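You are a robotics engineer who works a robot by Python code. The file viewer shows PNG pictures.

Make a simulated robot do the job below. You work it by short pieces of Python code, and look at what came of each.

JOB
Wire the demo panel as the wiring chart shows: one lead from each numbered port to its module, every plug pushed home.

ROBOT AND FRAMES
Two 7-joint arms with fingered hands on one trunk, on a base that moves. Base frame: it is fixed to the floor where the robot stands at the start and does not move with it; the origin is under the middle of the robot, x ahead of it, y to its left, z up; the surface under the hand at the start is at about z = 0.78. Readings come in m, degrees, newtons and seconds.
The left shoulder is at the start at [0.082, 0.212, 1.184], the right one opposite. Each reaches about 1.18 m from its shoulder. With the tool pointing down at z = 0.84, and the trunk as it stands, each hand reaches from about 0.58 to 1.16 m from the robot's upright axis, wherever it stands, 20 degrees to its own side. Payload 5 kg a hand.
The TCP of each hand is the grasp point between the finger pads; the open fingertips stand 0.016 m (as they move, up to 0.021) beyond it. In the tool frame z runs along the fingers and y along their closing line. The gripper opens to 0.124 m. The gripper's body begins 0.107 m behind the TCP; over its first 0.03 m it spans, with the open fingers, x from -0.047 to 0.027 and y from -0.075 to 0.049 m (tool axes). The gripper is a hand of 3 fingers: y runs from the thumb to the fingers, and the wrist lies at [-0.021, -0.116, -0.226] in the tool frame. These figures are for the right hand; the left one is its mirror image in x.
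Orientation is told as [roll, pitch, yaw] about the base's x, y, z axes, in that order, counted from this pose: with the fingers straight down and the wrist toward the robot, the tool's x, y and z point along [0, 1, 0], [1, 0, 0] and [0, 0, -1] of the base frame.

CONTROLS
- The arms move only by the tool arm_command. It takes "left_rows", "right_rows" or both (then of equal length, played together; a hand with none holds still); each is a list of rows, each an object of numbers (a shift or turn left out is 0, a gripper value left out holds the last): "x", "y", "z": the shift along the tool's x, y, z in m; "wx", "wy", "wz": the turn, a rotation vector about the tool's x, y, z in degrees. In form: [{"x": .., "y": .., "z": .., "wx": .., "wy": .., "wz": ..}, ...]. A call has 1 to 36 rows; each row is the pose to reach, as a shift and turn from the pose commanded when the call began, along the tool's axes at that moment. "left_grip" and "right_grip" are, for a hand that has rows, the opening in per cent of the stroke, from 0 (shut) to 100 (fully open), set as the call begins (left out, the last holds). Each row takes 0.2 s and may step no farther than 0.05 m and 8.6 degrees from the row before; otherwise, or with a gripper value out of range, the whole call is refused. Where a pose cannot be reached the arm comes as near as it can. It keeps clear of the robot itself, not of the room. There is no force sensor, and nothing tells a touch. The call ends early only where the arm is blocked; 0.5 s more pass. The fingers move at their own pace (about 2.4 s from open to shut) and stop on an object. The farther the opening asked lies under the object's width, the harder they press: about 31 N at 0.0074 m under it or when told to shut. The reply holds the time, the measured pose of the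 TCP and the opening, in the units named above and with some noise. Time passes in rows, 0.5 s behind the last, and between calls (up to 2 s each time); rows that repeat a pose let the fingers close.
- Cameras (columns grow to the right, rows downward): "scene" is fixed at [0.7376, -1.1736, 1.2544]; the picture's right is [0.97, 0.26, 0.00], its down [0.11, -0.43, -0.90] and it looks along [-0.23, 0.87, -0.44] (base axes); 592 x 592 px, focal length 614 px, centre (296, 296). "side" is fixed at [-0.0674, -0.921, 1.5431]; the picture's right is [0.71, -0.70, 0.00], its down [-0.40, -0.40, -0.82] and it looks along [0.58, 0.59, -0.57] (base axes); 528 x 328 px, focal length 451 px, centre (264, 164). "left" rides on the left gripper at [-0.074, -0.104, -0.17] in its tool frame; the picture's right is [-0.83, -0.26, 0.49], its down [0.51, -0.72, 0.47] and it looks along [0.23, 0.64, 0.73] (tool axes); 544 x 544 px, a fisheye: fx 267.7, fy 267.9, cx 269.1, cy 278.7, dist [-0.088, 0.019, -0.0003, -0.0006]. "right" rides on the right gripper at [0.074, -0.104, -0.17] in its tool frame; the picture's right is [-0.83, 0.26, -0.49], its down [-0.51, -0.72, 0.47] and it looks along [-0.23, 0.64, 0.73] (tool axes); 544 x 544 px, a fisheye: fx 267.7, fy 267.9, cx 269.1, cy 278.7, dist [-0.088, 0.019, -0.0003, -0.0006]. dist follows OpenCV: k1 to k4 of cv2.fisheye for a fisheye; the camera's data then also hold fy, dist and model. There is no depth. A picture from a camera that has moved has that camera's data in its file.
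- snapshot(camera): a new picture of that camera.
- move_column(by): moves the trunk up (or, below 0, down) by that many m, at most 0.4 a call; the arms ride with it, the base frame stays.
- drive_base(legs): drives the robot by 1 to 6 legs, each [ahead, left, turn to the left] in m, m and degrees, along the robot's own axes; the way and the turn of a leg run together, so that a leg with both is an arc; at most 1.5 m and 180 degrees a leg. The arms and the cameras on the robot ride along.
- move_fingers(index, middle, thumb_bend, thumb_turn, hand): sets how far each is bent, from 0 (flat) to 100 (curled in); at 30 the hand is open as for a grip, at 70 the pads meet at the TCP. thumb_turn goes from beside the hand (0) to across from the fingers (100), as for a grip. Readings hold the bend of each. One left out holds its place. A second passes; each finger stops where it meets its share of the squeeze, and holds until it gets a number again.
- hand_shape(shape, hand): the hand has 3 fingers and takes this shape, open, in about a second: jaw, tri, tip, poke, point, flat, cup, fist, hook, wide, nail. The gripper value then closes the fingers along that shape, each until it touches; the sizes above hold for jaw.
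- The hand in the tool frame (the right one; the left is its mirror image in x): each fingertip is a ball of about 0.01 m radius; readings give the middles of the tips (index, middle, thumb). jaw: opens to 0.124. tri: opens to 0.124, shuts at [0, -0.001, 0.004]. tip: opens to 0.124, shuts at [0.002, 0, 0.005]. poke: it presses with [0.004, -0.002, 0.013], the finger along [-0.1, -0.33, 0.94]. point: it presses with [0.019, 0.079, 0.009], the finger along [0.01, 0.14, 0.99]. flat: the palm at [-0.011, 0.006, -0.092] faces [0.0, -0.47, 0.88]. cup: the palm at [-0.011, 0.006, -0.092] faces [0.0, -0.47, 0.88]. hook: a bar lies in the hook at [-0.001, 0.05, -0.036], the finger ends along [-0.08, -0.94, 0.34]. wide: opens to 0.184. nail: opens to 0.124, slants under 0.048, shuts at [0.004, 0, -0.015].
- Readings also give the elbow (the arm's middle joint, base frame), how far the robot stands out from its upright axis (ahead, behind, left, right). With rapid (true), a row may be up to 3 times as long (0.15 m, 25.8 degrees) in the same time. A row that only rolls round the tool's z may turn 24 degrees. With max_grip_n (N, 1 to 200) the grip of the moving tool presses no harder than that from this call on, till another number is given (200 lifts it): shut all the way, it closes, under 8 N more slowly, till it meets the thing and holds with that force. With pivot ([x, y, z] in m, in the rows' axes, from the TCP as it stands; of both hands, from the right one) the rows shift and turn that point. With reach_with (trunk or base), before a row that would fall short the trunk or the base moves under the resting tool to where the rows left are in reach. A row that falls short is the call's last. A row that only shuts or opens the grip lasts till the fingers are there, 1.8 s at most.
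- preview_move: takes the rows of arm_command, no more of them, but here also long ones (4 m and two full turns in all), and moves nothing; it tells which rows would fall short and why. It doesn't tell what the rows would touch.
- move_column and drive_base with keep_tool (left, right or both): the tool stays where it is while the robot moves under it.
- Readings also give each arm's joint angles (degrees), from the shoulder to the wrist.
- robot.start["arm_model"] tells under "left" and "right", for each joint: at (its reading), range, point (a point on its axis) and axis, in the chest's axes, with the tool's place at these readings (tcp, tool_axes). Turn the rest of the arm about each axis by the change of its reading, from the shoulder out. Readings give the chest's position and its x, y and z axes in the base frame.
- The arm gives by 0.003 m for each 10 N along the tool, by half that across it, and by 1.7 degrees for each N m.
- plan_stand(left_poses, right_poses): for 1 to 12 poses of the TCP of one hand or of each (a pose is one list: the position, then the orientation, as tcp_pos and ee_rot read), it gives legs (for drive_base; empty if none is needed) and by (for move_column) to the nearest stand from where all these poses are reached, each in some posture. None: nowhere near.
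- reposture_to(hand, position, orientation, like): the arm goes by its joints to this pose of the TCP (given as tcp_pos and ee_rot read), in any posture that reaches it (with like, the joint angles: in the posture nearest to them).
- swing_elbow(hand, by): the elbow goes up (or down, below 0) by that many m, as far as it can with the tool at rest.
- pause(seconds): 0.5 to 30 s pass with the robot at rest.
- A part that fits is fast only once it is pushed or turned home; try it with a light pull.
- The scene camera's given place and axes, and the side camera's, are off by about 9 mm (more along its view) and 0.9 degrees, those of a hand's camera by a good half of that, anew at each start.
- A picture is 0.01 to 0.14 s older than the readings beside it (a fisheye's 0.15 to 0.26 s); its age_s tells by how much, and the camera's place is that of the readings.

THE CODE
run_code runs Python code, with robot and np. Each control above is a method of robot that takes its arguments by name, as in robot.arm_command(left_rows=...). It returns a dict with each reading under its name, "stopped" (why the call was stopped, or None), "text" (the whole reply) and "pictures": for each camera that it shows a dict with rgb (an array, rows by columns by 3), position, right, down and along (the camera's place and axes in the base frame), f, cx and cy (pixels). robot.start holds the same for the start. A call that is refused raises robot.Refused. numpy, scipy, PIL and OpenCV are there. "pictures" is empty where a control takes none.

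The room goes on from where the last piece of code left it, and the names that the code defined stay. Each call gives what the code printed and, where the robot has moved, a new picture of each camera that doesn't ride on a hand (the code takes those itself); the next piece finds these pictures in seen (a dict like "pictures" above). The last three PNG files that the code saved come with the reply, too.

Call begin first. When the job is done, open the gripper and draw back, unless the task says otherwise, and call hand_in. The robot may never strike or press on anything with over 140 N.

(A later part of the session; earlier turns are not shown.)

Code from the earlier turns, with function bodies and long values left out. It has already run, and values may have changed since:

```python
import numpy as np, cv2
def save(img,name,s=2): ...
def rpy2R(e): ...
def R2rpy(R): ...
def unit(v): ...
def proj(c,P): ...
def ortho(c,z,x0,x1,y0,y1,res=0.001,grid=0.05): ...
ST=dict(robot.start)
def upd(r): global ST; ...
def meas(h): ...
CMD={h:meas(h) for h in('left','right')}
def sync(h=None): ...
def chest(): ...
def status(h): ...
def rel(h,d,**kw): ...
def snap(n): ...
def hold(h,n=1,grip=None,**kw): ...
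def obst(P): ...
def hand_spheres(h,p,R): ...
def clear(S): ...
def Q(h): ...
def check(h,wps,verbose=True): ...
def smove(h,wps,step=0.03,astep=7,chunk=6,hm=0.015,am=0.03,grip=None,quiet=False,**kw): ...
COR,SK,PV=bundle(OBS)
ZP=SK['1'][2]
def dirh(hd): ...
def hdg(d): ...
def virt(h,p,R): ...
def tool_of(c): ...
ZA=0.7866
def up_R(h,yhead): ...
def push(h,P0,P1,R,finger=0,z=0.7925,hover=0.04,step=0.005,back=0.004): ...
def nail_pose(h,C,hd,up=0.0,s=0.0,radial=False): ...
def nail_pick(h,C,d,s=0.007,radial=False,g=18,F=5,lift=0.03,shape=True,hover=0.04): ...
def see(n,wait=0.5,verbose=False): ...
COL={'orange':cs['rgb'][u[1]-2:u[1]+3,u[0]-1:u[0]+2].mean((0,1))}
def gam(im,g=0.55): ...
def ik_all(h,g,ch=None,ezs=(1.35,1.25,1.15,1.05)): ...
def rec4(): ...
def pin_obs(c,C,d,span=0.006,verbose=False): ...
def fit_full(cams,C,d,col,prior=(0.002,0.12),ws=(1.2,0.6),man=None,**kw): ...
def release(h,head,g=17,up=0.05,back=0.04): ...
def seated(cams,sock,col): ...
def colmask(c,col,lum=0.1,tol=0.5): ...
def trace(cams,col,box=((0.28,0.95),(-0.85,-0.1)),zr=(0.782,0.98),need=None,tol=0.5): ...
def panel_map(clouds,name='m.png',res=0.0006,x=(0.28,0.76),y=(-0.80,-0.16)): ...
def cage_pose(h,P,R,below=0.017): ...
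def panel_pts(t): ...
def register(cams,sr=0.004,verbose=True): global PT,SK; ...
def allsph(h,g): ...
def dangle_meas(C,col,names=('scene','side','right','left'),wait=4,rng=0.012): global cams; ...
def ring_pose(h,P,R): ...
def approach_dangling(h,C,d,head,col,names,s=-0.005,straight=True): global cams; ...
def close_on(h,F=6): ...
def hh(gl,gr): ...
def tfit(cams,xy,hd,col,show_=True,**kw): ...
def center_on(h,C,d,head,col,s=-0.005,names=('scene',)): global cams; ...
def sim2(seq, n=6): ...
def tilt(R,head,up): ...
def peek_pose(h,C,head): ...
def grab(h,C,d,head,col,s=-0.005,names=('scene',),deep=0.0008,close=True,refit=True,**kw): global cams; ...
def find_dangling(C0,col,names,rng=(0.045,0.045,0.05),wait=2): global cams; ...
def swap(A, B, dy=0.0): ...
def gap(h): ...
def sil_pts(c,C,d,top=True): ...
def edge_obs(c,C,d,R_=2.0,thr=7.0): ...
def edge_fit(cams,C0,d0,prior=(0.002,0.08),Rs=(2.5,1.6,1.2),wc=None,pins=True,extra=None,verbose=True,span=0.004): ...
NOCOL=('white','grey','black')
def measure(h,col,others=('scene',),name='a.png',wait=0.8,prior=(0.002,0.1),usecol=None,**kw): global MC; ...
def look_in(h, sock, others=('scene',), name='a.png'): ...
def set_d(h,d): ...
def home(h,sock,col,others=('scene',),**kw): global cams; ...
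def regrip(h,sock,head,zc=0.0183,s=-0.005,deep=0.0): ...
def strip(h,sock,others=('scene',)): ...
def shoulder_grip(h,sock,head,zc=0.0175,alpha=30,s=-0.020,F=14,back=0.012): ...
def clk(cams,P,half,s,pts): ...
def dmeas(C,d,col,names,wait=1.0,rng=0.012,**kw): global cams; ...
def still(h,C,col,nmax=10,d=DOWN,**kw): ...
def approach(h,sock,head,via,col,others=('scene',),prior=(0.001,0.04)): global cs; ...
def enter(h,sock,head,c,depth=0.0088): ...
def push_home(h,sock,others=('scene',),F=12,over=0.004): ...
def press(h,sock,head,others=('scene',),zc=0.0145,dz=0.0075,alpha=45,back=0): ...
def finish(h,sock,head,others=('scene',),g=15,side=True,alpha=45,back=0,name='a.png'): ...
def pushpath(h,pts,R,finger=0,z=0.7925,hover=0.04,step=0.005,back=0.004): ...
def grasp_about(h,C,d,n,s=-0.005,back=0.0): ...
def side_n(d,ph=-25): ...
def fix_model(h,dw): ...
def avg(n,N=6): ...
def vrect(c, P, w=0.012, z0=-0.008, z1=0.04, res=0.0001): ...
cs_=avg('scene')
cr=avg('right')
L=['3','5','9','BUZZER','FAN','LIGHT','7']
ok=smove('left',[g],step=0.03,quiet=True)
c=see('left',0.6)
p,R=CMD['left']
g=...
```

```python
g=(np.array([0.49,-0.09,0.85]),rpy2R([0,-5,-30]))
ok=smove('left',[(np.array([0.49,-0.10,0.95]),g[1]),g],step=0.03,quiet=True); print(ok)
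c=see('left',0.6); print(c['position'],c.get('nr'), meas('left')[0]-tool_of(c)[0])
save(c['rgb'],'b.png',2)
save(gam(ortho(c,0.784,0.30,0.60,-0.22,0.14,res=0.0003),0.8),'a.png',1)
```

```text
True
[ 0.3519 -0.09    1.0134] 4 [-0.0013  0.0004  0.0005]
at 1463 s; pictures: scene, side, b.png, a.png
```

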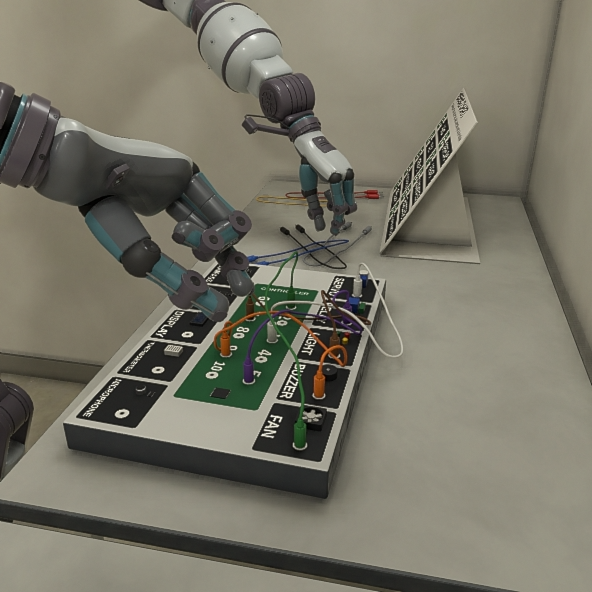

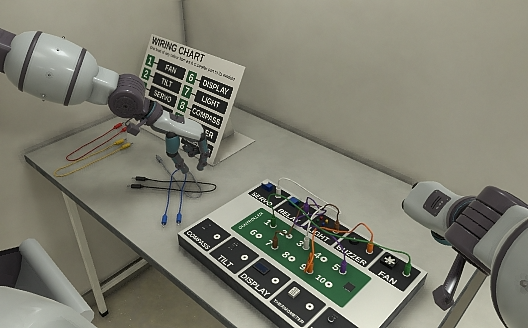

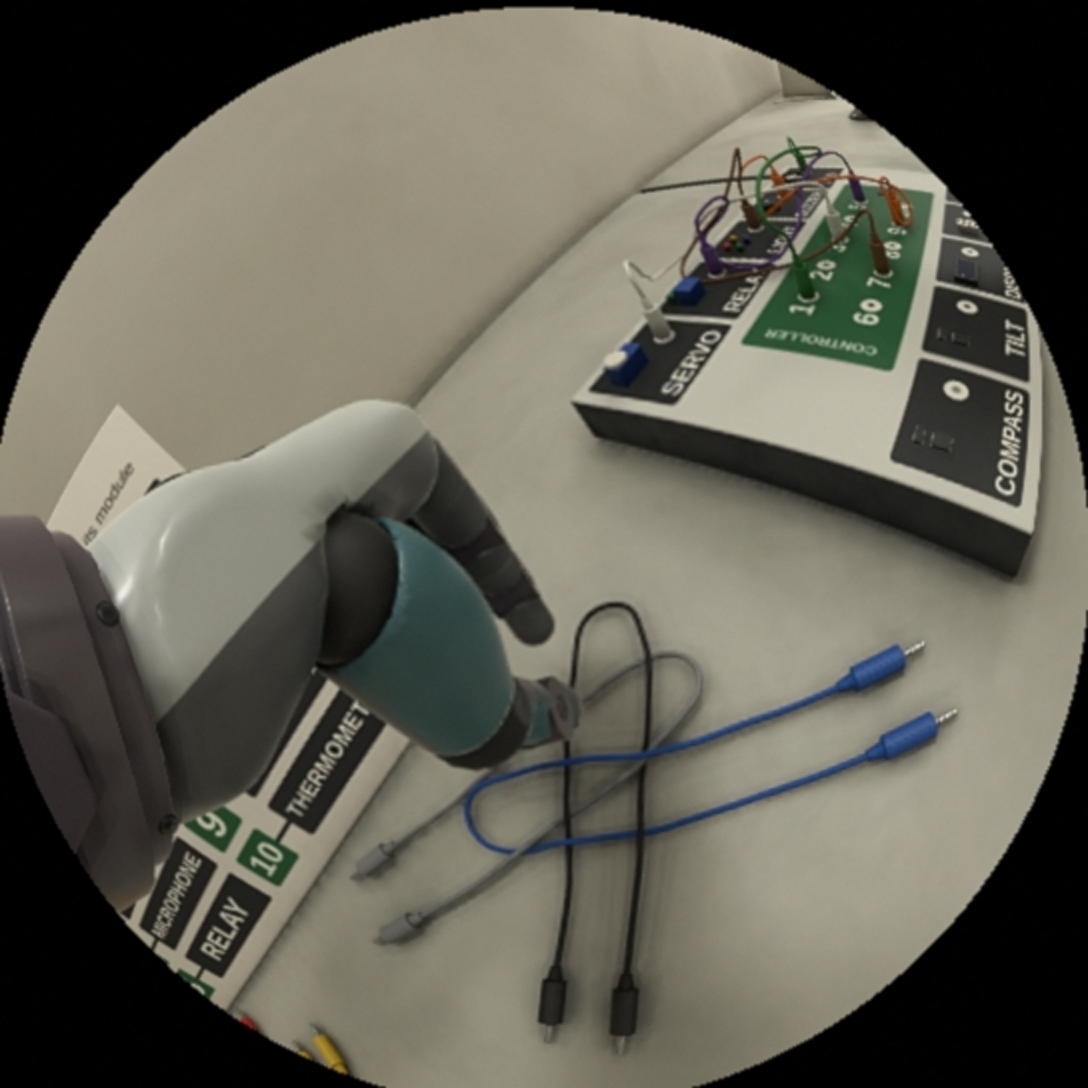

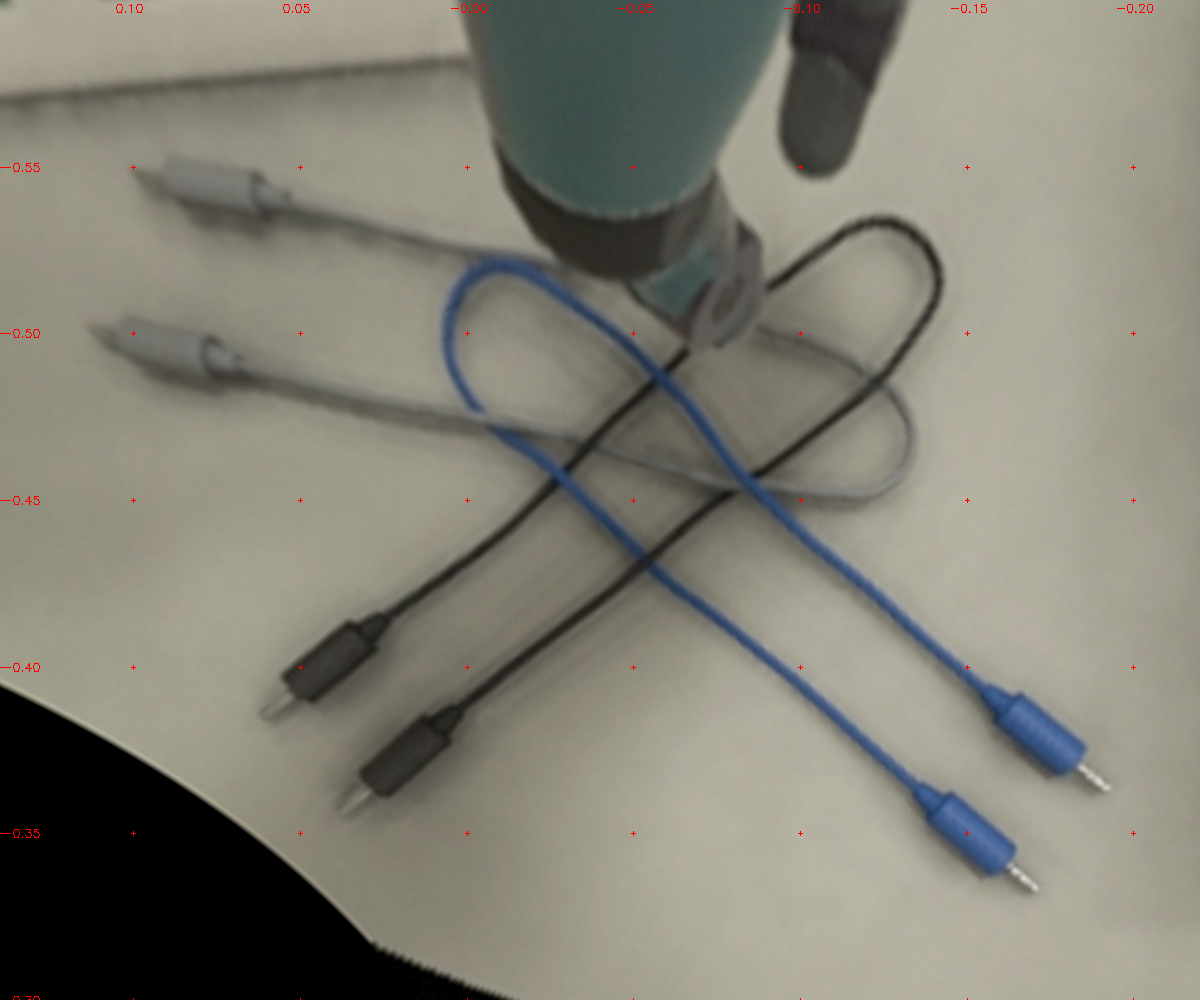

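```python
print(COL.keys(), NOCOL)
cs_=see('scene',0); cd=see('side',0)
r1=tfit([c,cs_,cd],(0.380,-0.172),-127,'blue'); print(r1)
r2=tfit([c,cs_,cd],(0.350,-0.152),-127,'blue',show_=False); print(r2)
print(chest())
print(ST['base'] if 'base' in ST else [k for k in ST])
```

```text
dict_keys(['orange', 'purple', 'brown', 'white', 'green', 'blue', 'black', 'grey', 'red', 'yellow']) ('white', 'grey', 'black')
blue C [ 0.3798 -0.1705  0.7866] hd -129.0
(array([ 0.3798, -0.1705,  0.7866]), array([-0.6297, -0.7768,  0.    ]))
blue C [ 0.3503 -0.1502  0.7866] hd -130.2
(array([ 0.3503, -0.1502,  0.7866]), array([-0.6455, -0.7637,  0.    ]))
(array([-0.148 , -0.4743,  1.3302]), array([[ 0.9507,  0.0035,  0.31  ],
       [-0.0033,  1.    , -0.001 ],
       [-0.31  , -0.0001,  0.9507]]))
['stopped', 'text', 'time_s', 'left_tcp_pos', 'left_ee_rot', 'left_width', 'left_shape', 'left_bend', 'left_fingertips', 'left_joint angles', 'left_elbow', 'right_tcp_pos', 'right_ee_rot', 'right_width', 'right_shape', 'right_bend', 'right_fingertips', 'right_joint angles', 'right_elbow', 'trunk travel left (down, up)', 'robot x, y, heading', 'stands out', 'chest position', 'chest axes', 'pictures', 'arm_model', "left joints allow a turn about the tool's z of", 'stopped in row 3 (left hand)', 'stopped in row 2 (left hand)', "right joints allow a turn about the tool's z of", 'right hand out of reach, approached as far as the arm can', 'left hand out of reach, approached as far as the arm can']
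at 1463 s; pictures: a.png
```

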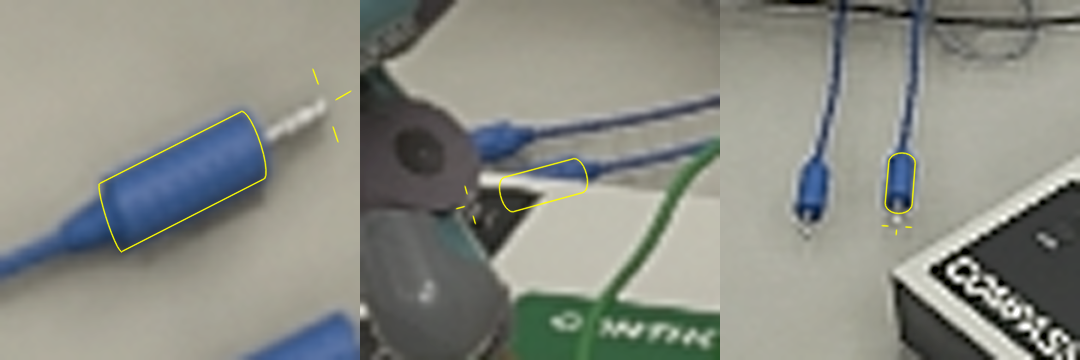

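```python
C1,d1=r1; C2,d2=r2
g=nail_pose('right',C1,-129,s=0.004); print(g[0],R2rpy(g[1]))
ch0=chest()
for dx,dy in [(0,0),(-0.08,0),(-0.08,0.12),(-0.08,0.22),(-0.15,0.22),(0,0.22)]:
    ch=(ch0[0]+[dx,dy,0],ch0[1])
    try:
        r=ik_all('right',g,ch)
        print(dx,dy,[ (x if not isinstance(x,np.ndarray) else x.round(0)) for x in r])
    except Exception as e: print(dx,dy,e)
print(Q('right'))
print([ (j['range']) for j in robot.start['arm_model']['right']['joints']] if 'joints' in robot.start['arm_model']['right'] else robot.start['arm_model']['right'].keys())
```

```text
[ 0.3748 -0.1775  0.7735] [  0.   0. -44.]
0 0 [(1.15, array([  87.0515,  -15.3091, -110.4642,   74.8677,   50.3517, -100.5978,  142.0898])), (1.05, array([  71.7344,  -12.2294,  -92.8076,   74.8607,   26.2926, -110.8064,  128.7458]))]
-0.08 0 [(1.15, array([  86.741 ,  -15.9715, -107.7019,   63.7758,   47.8989,  -95.801 ,  132.4247])), (1.05, array([  70.6671,  -14.2291,  -85.0278,   63.7701,   19.1476, -105.1615,  118.1427]))]
-0.08 0.12 [(1.25, array([ 101.5036,   -7.3596, -124.7737,   82.3378,   62.6783,  -84.7395,  145.127 ])), (1.25, array([ 101.5222,   -7.397 , -124.8019,   82.3243, -117.2824,   84.7168,  -34.8625])), (1.15, array([  87.9926,   -0.7716, -107.2285,   82.3183,   44.9688,  -97.817 ,  135.5891])), (1.05, array([  73.1158,    1.3213,  -88.6122,   82.3302,   24.4616, -107.111 ,  121.9615]))]
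-0.08 0.22 [(1.35, array([ 114.6621,   -7.6226, -142.2406,   93.4274,   70.904 ,  -68.3592,  154.6641])), (1.25, array([ 101.5848,    4.7113, -124.0521,   93.429 ,   55.8563,  -85.6907,  145.8013])), (1.15, array([  87.8676,   11.1804, -106.6849,   93.4202,   41.2855,  -97.8699,  135.0923])), (1.05, array([  72.6151,   13.1138,  -88.0032,   93.421 ,   24.0672, -106.6621,  121.153 ]))]
-0.15 0.22 [(1.25, array([ 101.5552,    3.6279, -123.5398,   83.4048,   57.3357,  -81.1068,  137.8594])), (1.15, array([  87.7129,    9.6897, -103.7166,   83.4337,   40.6486,  -93.3725,  127.2593])), (1.05, array([  72.4594,   10.5324,  -82.7923,   83.4006,   21.6243, -101.7901,  113.2576]))]
0 0.22 [(1.35, array([ 114.6226,   -8.4286, -141.1172,  103.0679,   68.4312,  -72.8728,  164.3958])), (1.25, array([ 101.6969,    3.9123, -125.8827,  103.108 ,   55.7428,  -89.9191,  155.3371])), (1.25, array([ 101.7093,    3.8889, -125.8881,  103.0828, -124.2172,   89.8946,  -24.6419])), (1.15, array([  88.1501,   11.1669, -110.6893,  103.061 ,   42.6505, -102.3474,  144.5685])), (1.05, array([  72.9155,   14.439 ,  -93.9261,  103.0781,   26.5716, -111.6972,  130.5015]))]
[ 126.6   66.2 -130.1  115.8   35.1  -11.5    1.6]
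dict_keys(['at', 'range', 'point', 'axis', 'slides', 'tcp', 'tool_axes'])
at 1463 s; pictures: none, as the robot has not moved
```

```python
print(robot.start['arm_model']['right']['range'])
gl=(np.array([0.42,0.02,1.20]),rpy2R([0,-30,-10]))
print(check('left',[(np.array([0.47,-0.07,1.0]),CMD['left'][1]),gl]))
ok=smove('left',[(np.array([0.47,-0.07,1.0]),CMD['left'][1]),gl],step=0.035,quiet=True); print(ok)
gh=(g[0]+[0,0,0.12],g[1])
pR,RR=CMD['right']
wp=[(np.array([0.45,-0.60,1.08]),RR),(np.array([0.40,-0.35,1.05]),rpy2R([0,-10,-20])),gh,g]
for i in range(1,5): print(i,check('right',wp[:i],verbose=False))
```

```text
[[-66.0, 170.0], [-23.0, 147.0], [-147.0, 147.0], [2.0, 144.0], [-164.0, 164.0], [-115.0, 115.0], [-172.0, 172.0]]
{'hand': (0.095, 'panel'), 'arm': (0.132, 'lwall'), 'aa': 0.459, 'ok': True, 'q': array([116., 104., -94., 126.,  67., -29.,  25.])}
{'hand': (0.095, 'panel'), 'arm': (0.132, 'lwall'), 'aa': 0.459, 'ok': True, 'q': array([116., 104., -94., 126.,  67., -29.,  25.])}
True
1 {'hand': (0.205, 'panel'), 'arm': (0.165, 'mini'), 'aa': 0.463, 'ok': True, 'q': array([ 120.,   62., -117.,  135.,   24.,  -35.,   18.])}
2 {'hand': (0.205, 'panel'), 'arm': (0.165, 'mini'), 'aa': 0.188, 'ok': True, 'q': array([ 105.,   11.,  -97.,  118.,   45., -112.,  121.])}
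3 {'hand': (0.068, 'panel'), 'arm': (0.165, 'mini'), 'aa': 0.117, 'ok': True, 'q': array([  91.,  -13., -101.,   84.,   52., -111.,  140.])}
4 {'hand': (-0.031, 'panel'), 'arm': (0.118, 'panel'), 'aa': 0.117, 'ok': True, 'q': array([  84.,  -15., -108.,   74.,   47., -102.,  140.])}
at 1466 s; pictures: scene, side
```

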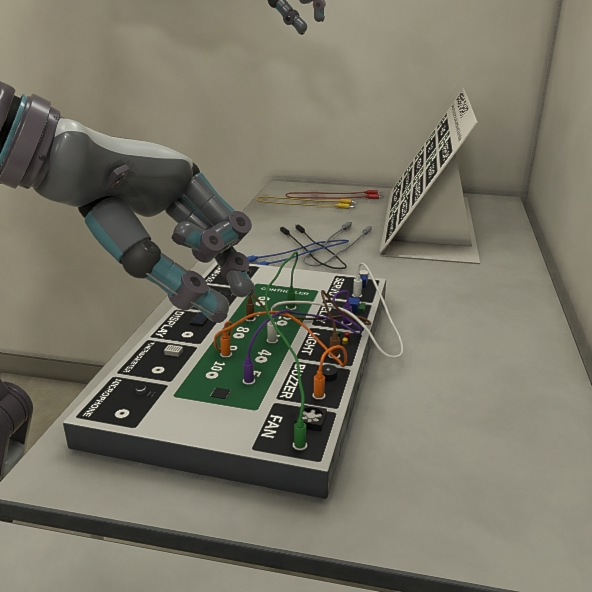

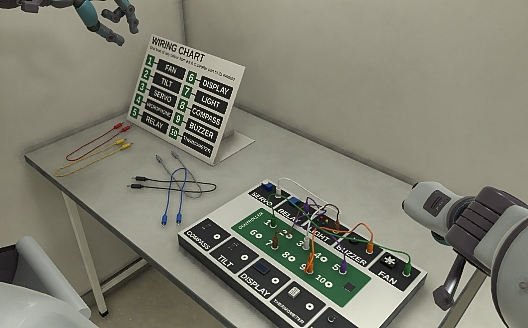

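```python
S=hand_spheres('right',*g)
for s in S: print(np.round(s[0],3) if isinstance(s,tuple) else np.round(s,3), s[1] if isinstance(s,tuple) else '')
print(clear(S))
for P in ([0.40,-0.20,0.80],[0.40,-0.22,0.80],[0.40,-0.24,0.80],[0.40,-0.26,0.80],[0.40,-0.30,0.86]): print(P,obst(np.array(P)))
save(ortho(c,0.781,0.28,0.50,-0.32,-0.10,res=0.0004,grid=0.02),'a.png',1)
```

```text
[ 0.277 -0.112  1.     0.055] 
[ 0.306 -0.141  0.946  0.042] 
[ 0.346 -0.164  0.908  0.036] 
[ 0.379 -0.188  0.884  0.03 ] 
[ 0.351 -0.052  0.944  0.028] 
[ 0.35  -0.146  0.853  0.025] 
[ 0.404 -0.212  0.848  0.024] 
[ 0.414 -0.216  0.814  0.02 ] 
[ 0.346 -0.15   0.818  0.015] 
{'table': 0.013, 'panel': -0.031, 'chart': 0.177, 'wall': 0.49, 'lwall': 0.464, 'mini': 0.894}
Traceback (most recent call last):
  File "code207", line 4, in <module>
    for P in ([0.40,-0.20,0.80],[0.40,-0.22,0.80],[0.40,-0.24,0.80],[0.40,-0.26,0.80],[0.40,-0.30,0.86]): print(P,obst(np.array(P)))
                                                                                                                  ~~~~^^^^^^^^^^^^^
  File "code10", line 38, in obst
    return dict(table=box_d(P,np.array([0.61,-0.9,ZT-0.05]),np.array([0.335,1.4,0.05]),2.4),
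                      ~~~~~^^^^^^^^^^^^^^^^^^^^^^^^^^^^^^^^^^^^^^^^^^^^^^^^^^^^^^^^^^^^^^^^
  File "code10", line 29, in box_d
    return np.linalg.norm(np.maximum(d,0),axis=1)+np.minimum(d.max(axis=1),0)
           ~~~~~~~~~~~~~~^^^^^^^^^^^^^^^^^^^^^^^^
numpy.exceptions.AxisError: axis 1 is out of bounds for array of dimension 1
at 1466 s; pictures: none, as the robot has not moved
```

```python
Ps=np.array([[0.40,y,0.80] for y in (-0.18,-0.20,-0.22,-0.24,-0.26)]+[[0.40,-0.3,0.86]])
print(obst(Ps)['panel'])
save(np.hstack([ortho(c,0.781,0.28,0.50,-0.32,-0.10,res=0.0004,grid=0.02),ortho(c,ZP,0.28,0.50,-0.32,-0.10,res=0.0004,grid=0.02)]),'a.png',1)
```

```text
[ 0.0257  0.0057 -0.0143 -0.0343 -0.045   0.015 ]
at 1466 s; pictures: a.png
```

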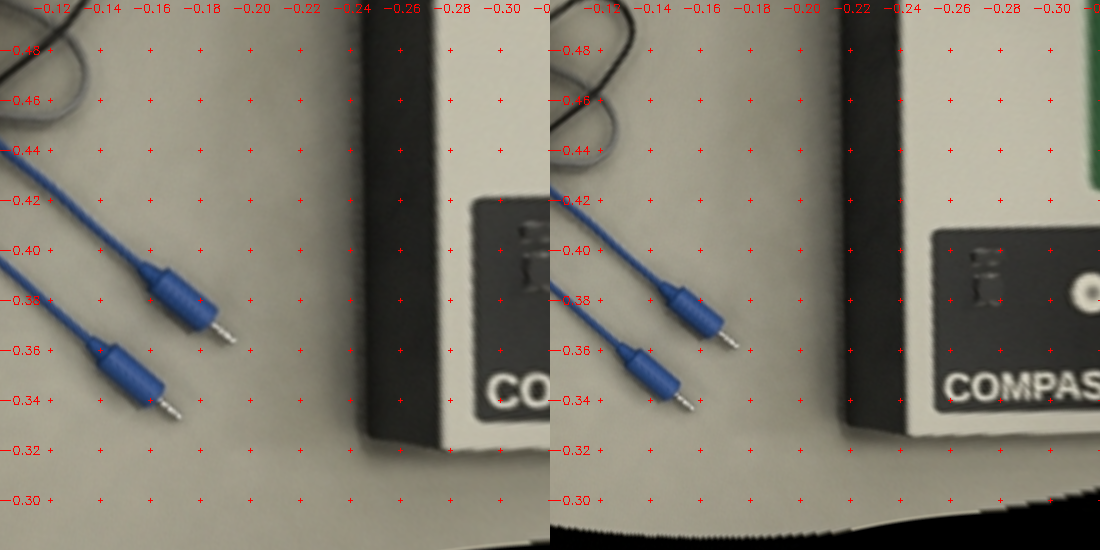

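```python
A='right';B='left';col='blue'
wp=[(np.array([0.45,-0.58,1.10]),RR),(np.array([0.47,-0.35,1.05]),rpy2R([0,-15,-10])),(g[0]+[0.03,-0.02,0.17],rpy2R([0,-5,-30])),(g[0]+[0,0,0.08],g[1])]
for i in range(1,5): print(i,check('right',wp[:i],verbose=False))
ok=smove('right',wp,step=0.035,quiet=True); print(ok)
upd(robot.hand_shape(shape='nail',hand='right')); sync('right') if False else None
hold('right',2,18,max_grip_n=5)
status('right'); print(ST['right_fingertips'])
cr=see('right',0.6); print(cr.get('nr'), meas('right')[0]-tool_of(cr)[0])
save(cr['rgb'],'b.png',2)
r1=tfit([cr,see('side',0)],C1[:2],-129,'blue')
```

```text
1 {'hand': (0.207, 'panel'), 'arm': (0.167, 'mini'), 'aa': 0.461, 'ok': True, 'q': array([ 122.,   59., -116.,  135.,   26.,  -38.,   19.])}
2 {'hand': (0.207, 'panel'), 'arm': (0.167, 'mini'), 'aa': 0.22, 'ok': True, 'q': array([  93.,   16.,  -87.,  115.,   25., -107.,   98.])}
3 {'hand': (0.123, 'panel'), 'arm': (0.167, 'mini'), 'aa': 0.109, 'ok': True, 'q': array([  92.,   -8.,  -97.,   91.,   41., -112.,  125.])}
4 {'hand': (0.028, 'panel'), 'arm': (0.167, 'mini'), 'aa': 0.109, 'ok': True, 'q': array([  84.,  -12.,  -98.,   81.,   43., -112.,  137.])}
True
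right p [ 0.3761 -0.1811  0.8502] rpy [-0.1, -0.3, -43.7] w 0.0231 q [80.7, -11.5, -94.4, 81.4, 37.1, -114.6, 132.9] elb [0.2785, -0.5551, 1.1127]
[[0.0049, 0.0206, -0.0147], [-0.0132, -0.0044, -0.0562], [0.003, -0.0217, -0.0166]]
None [ 0.0007 -0.      0.0001]
blue C [ 0.3784 -0.1713  0.7866] hd -129.0
at 1477 s; pictures: scene, side, b.png, a.png
```

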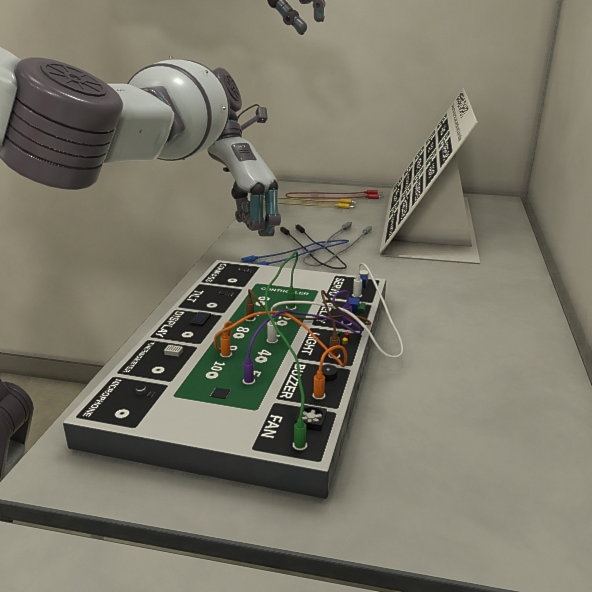

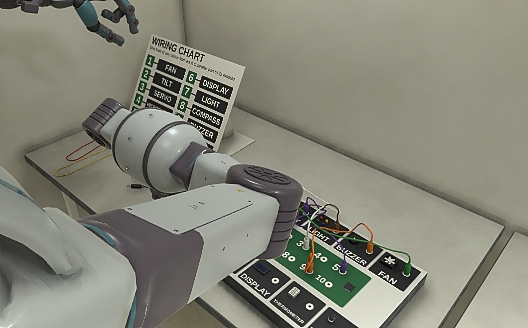

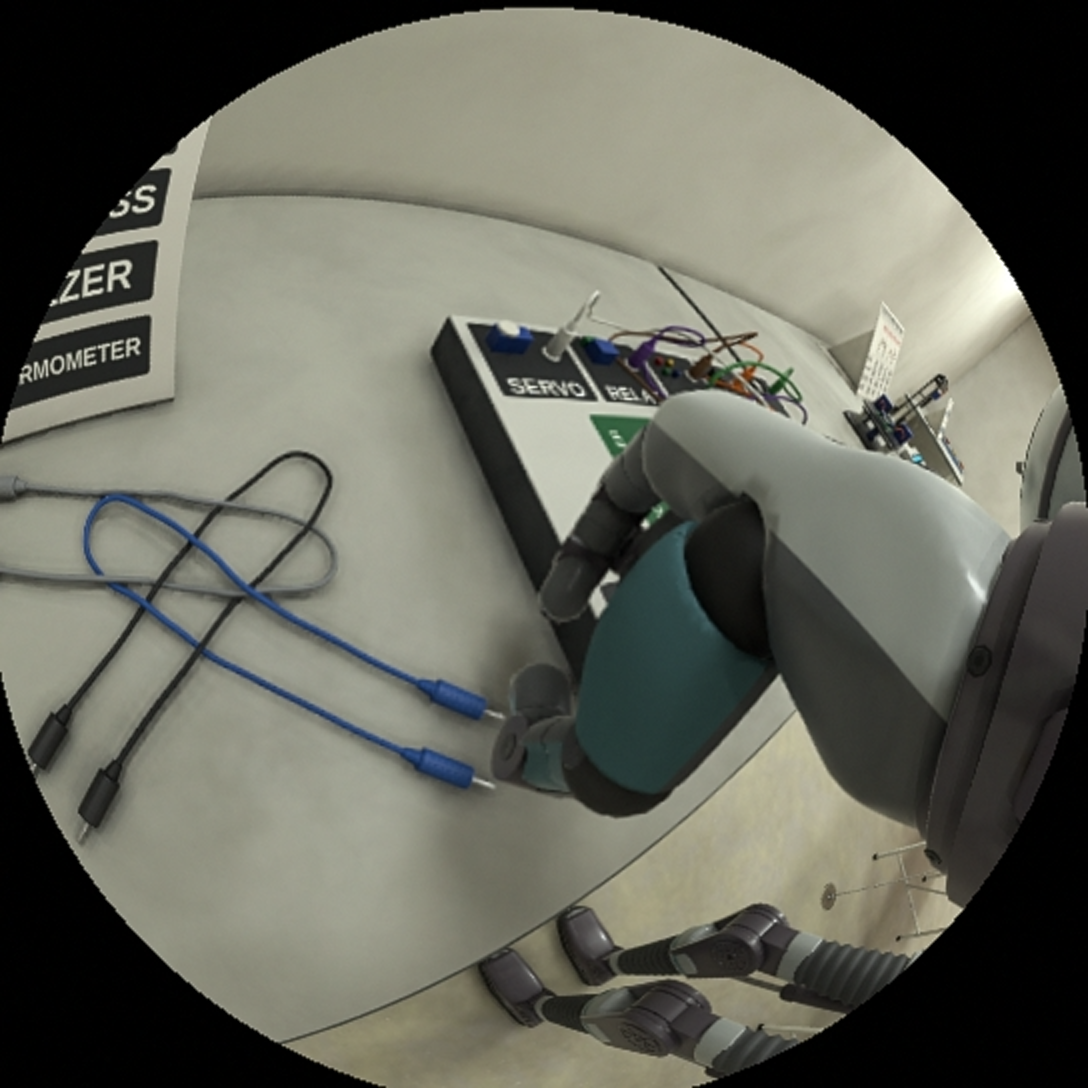

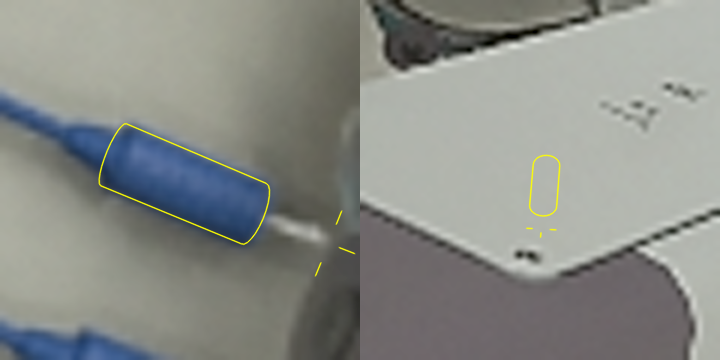

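```python
C1,d1=r1
off=meas(A)[0]-tool_of(cr)[0]
r=nail_pick(A,C1+off*[1,1,0],d1,s=0.004,g=17,shape=False)
print(r); status(A); print(gap(A))
cr=see('right',0.6); save(cr['rgb'],'b.png',2)
```

```text
REFUSE {'hand': (-0.012, 'panel'), 'arm': (0.139, 'panel'), 'aa': 0.162, 'ok': True, 'q': array([  81.,  -12.,  -98.,   79.,   39., -110.,  135.])} 
False
right p [ 0.3761 -0.1811  0.8502] rpy [-0.1, -0.3, -43.7] w 0.0218 q [80.7, -11.5, -94.4, 81.4, 37.1, -114.6, 132.9] elb [0.2785, -0.5551, 1.1127]
0.042300000000000004
at 1478 s; pictures: scene, side, b.png
```

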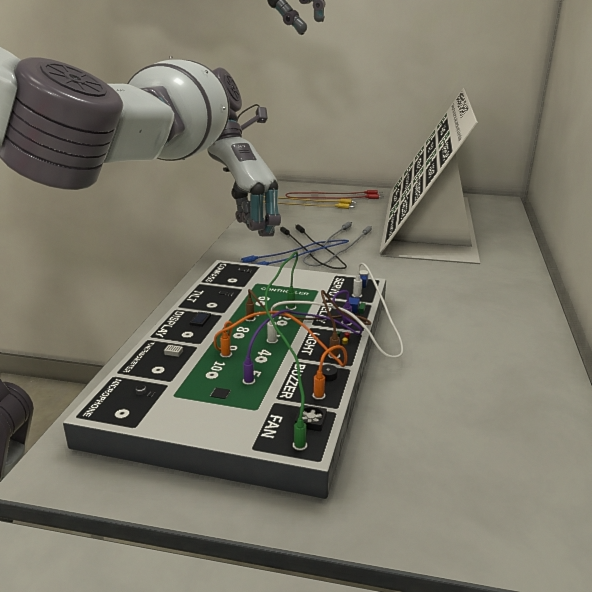

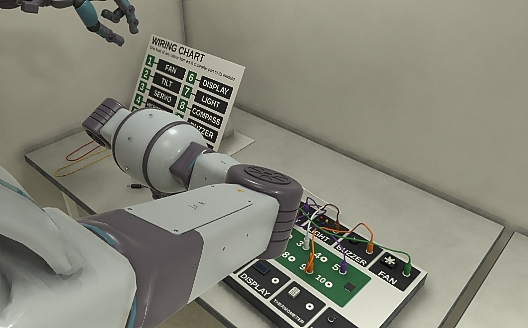

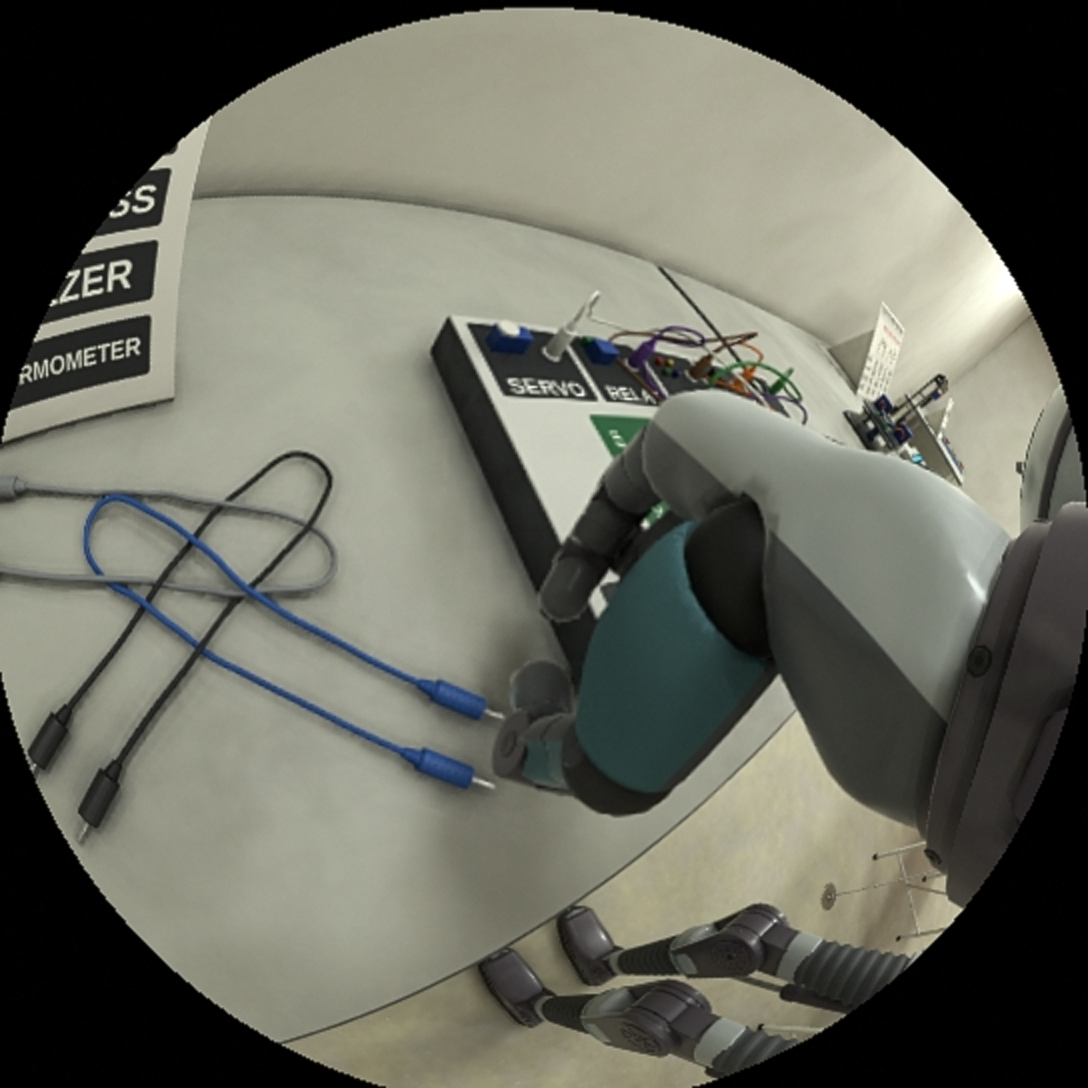

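```python
_obst0=obst
PADL=0.0
def obst(P):
    o=_obst0(P); P2=np.array(P,float).copy()
    P2[:,1]=np.where(P2[:,1]>-0.45,P2[:,1]+0.034+PADL,P2[:,1])
    o['panel']=_obst0(P2)['panel']; return o
print(obst(Ps)['panel'])
print(check(A,[nail_pose(A,C1,-129,up=0.04,s=0.004)],verbose=False),check(A,[nail_pose(A,C1,-129,s=0.004)],verbose=False))
r=nail_pick(A,C1+off*[1,1,0],d1,s=0.004,g=17,shape=False)
print(r); status(A); print(gap(A))
cr=see('right',0.6); save(cr['rgb'],'b.png',2)
```

```text
[ 0.0596  0.0396  0.0197 -0.0003 -0.0203  0.015 ]
{'hand': (0.004, 'panel'), 'arm': (0.139, 'panel'), 'aa': 0.162, 'ok': True, 'q': array([  81.,  -12.,  -98.,   79.,   39., -110.,  135.])} {'hand': (0.003, 'panel'), 'arm': (0.107, 'panel'), 'aa': 0.166, 'ok': True, 'q': array([  78.,  -13., -100.,   75.,   36., -108.,  135.])}
right p [ 0.3753 -0.1809  0.8105] rpy [-0.2, -0.3, -43.7] w 0.0218 q [78.1, -11.8, -96.1, 78.4, 34.8, -111.7, 132.7] elb [0.2679, -0.5528, 1.0935]
   arm (0.13, 'panel') hand (0.001, 'panel') aa 0.18
tips z [0.7945 0.7983] mid-C [ 1.6894 -3.2635  9.8001]
TOO HIGH
False
right p [ 0.3748 -0.18    0.7802] rpy [0.2, 1.1, -43.8] w 0.0214 q [74.5, -11.7, -95.0, 75.9, 31.1, -109.2, 131.0] elb [0.2524, -0.5547, 1.0685]
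0.04
at 1483 s; pictures: scene, side, b.png
```

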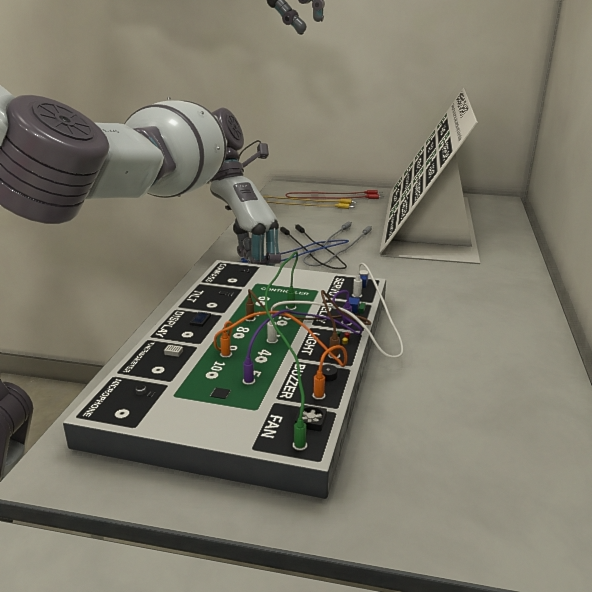

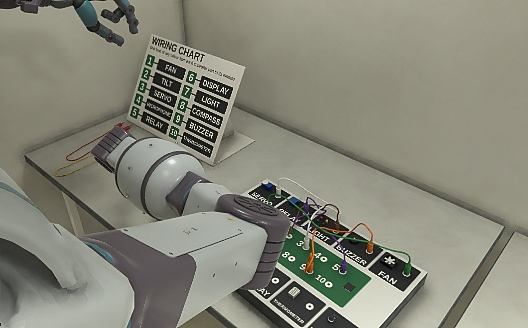

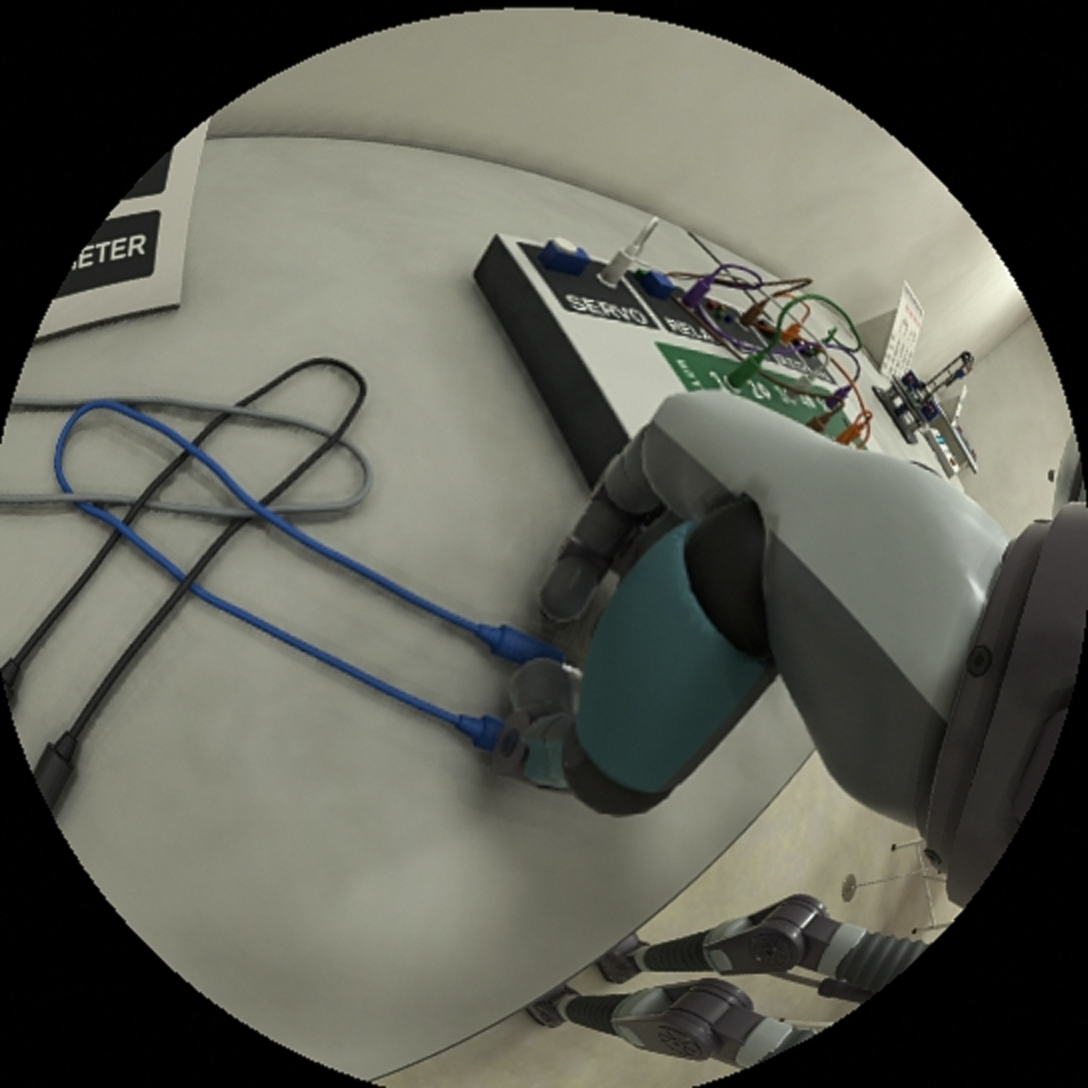

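```python
rel(A,[0,0,0.07],step=0.015,quiet=True)
cr=see('right',0.6)
r1=tfit([cr],C1[:2],-129,'blue'); r2=tfit([cr],C2[:2],-129,'blue',show_=False)
C1,d1=r1; C2,d2=r2
Rp=up_R(A,10); print(R2rpy(Rp))
P0=(C1+C2)/2; print(P0)
print(check(A,[(P0+[0,0,0.07],Rp),(P0+[0,0,0.01],Rp)],verbose=False))
```

```text
blue C [ 0.3793 -0.1705  0.7866] hd -128.9
blue C [ 0.3493 -0.1495  0.7866] hd -131.2
[ 0.  0. 10.]
[ 0.3643 -0.16    0.7866]
{'hand': (0.031, 'panel'), 'arm': (0.135, 'panel'), 'aa': 0.164, 'ok': True, 'q': array([  85.,   -3., -105.,   93.,   28.,  -81.,   98.])}
at 1485 s; pictures: scene, side, a.png
```

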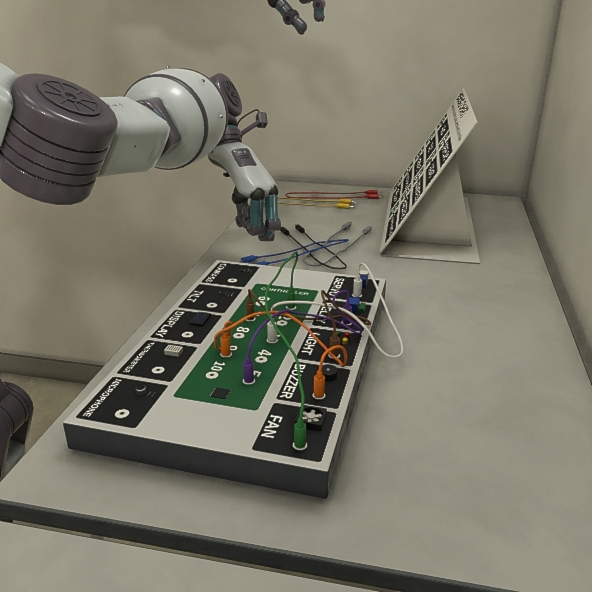

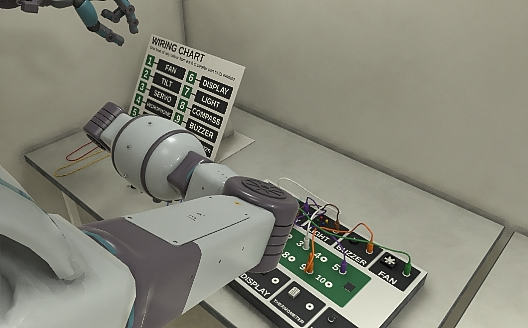

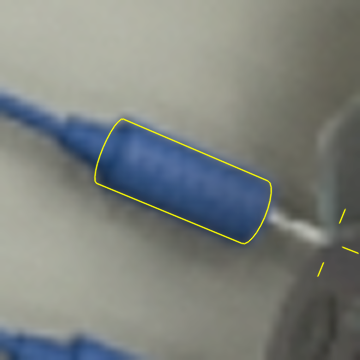

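```python
upd(robot.hand_shape(shape='poke',hand=A))
Rp=up_R(A,-10)
P0=(C1+C2)/2+d1*0.002; P1=P0+0.028*dirh(130)
r=push(A,P0[:2] if False else P0,P1,Rp,finger=0,z=0.7925); print(r)
cr=see('right',0.6); save(cr['rgb'],'b.png',2)
save(ortho(cr,ZA,0.28,0.50,-0.26,-0.04,res=0.0004,grid=0.02),'a.png',1)
```

```text
right p [ 0.3588 -0.1658  0.8361] rpy [-0.4, 0.1, -9.9] w 0.0003 q [78.4, -5.5, -95.8, 92.0, 25.4, -100.5, 105.9] elb [0.2782, -0.6064, 1.0869]
   arm (0.149, 'panel') hand (0.051, 'panel') aa 0.191
True
at 1494 s; pictures: scene, side, b.png, a.png
```

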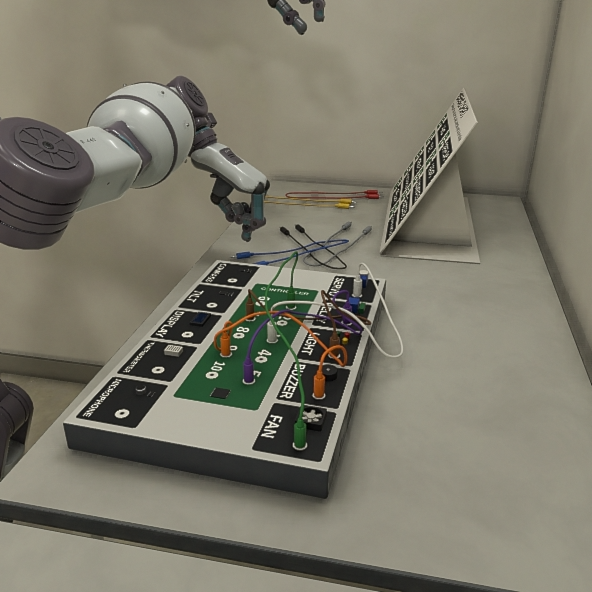

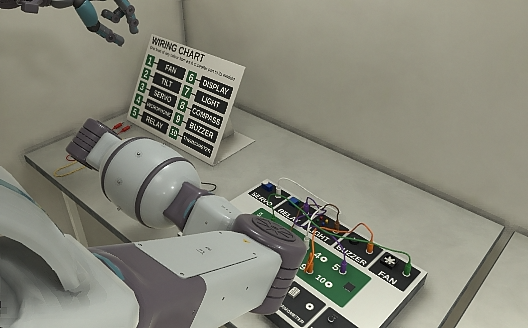

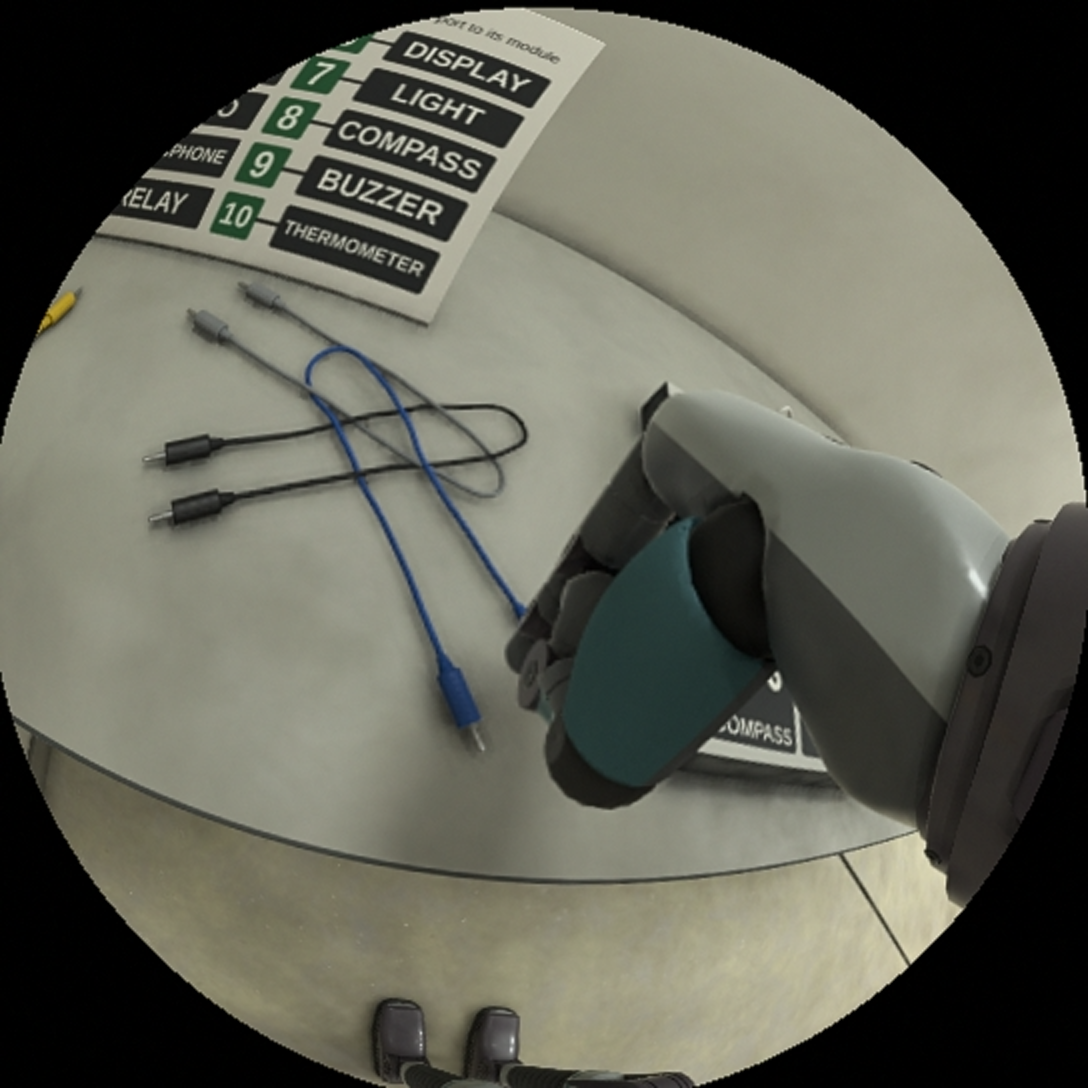

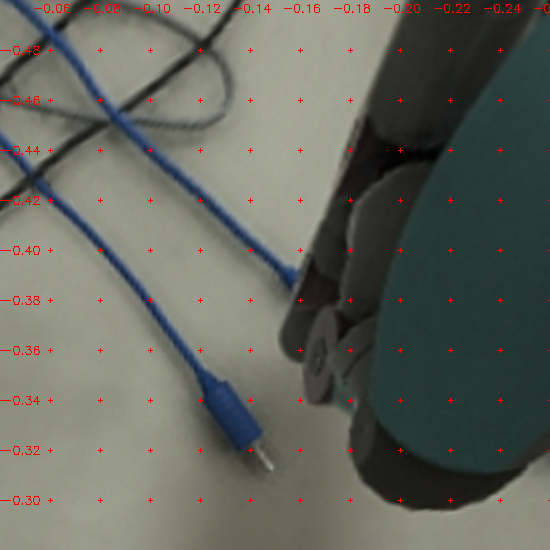

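```python
g=nail_pose(A,C1,-129,up=0.07,s=0.004)
ok=smove(A,[g],step=0.02,quiet=True,hm=0.0); print(ok)
upd(robot.hand_shape(shape='nail',hand=A)); hold(A,2,17,max_grip_n=5)
cr=see('right',0.6)
C1,d1=tfit([cr],C1[:2],-129,'blue')
off=meas(A)[0]-tool_of(cr)[0]
if abs(hdg(d1)+129)<8 and np.linalg.norm(C1[:2]-[0.379,-0.171])<0.008:
    r=nail_pick(A,C1+off*[1,1,0],d1,s=0.004,g=17,shape=False)
    print(r); status(A); print(gap(A))
cr=see('right',0.6); save(cr['rgb'],'b.png',2)
```

```text
True
blue C [ 0.3788 -0.1688  0.7866] hd -128.9
right p [ 0.3753 -0.1812  0.8129] rpy [0.2, 0.0, -44.2] w 0.0211 q [76.4, -11.5, -94.1, 78.7, 32.3, -112.7, 131.5] elb [0.2605, -0.5558, 1.0791]
   arm (0.127, 'panel') hand (0.001, 'panel') aa 0.178
tips z [0.7881 0.7894] mid-C [ 1.755  -3.5855  2.1768]
nail 0.0088 [74.0, 99.0, 50.0, 100.0] [[0.0063, 0.0127, -0.015], [-0.0128, -0.0049, -0.0665], [0.0027, -0.0144, -0.0171]]
nail 0.0072 [74.0, 100.0, 50.0, 100.0] [[0.0057, 0.0129, -0.0154], [-0.0127, -0.0036, -0.0688], [0.0027, -0.0144, -0.0171]]
True
right p [ 0.3761 -0.1807  0.8017] rpy [0.2, 0.0, -44.2] w 0.0072 q [75.7, -11.7, -94.4, 77.5, 31.6, -111.7, 131.2] elb [0.2583, -0.554, 1.0776]
0.027299999999999998
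at 1507 s; pictures: scene, side, a.png, b.png
```

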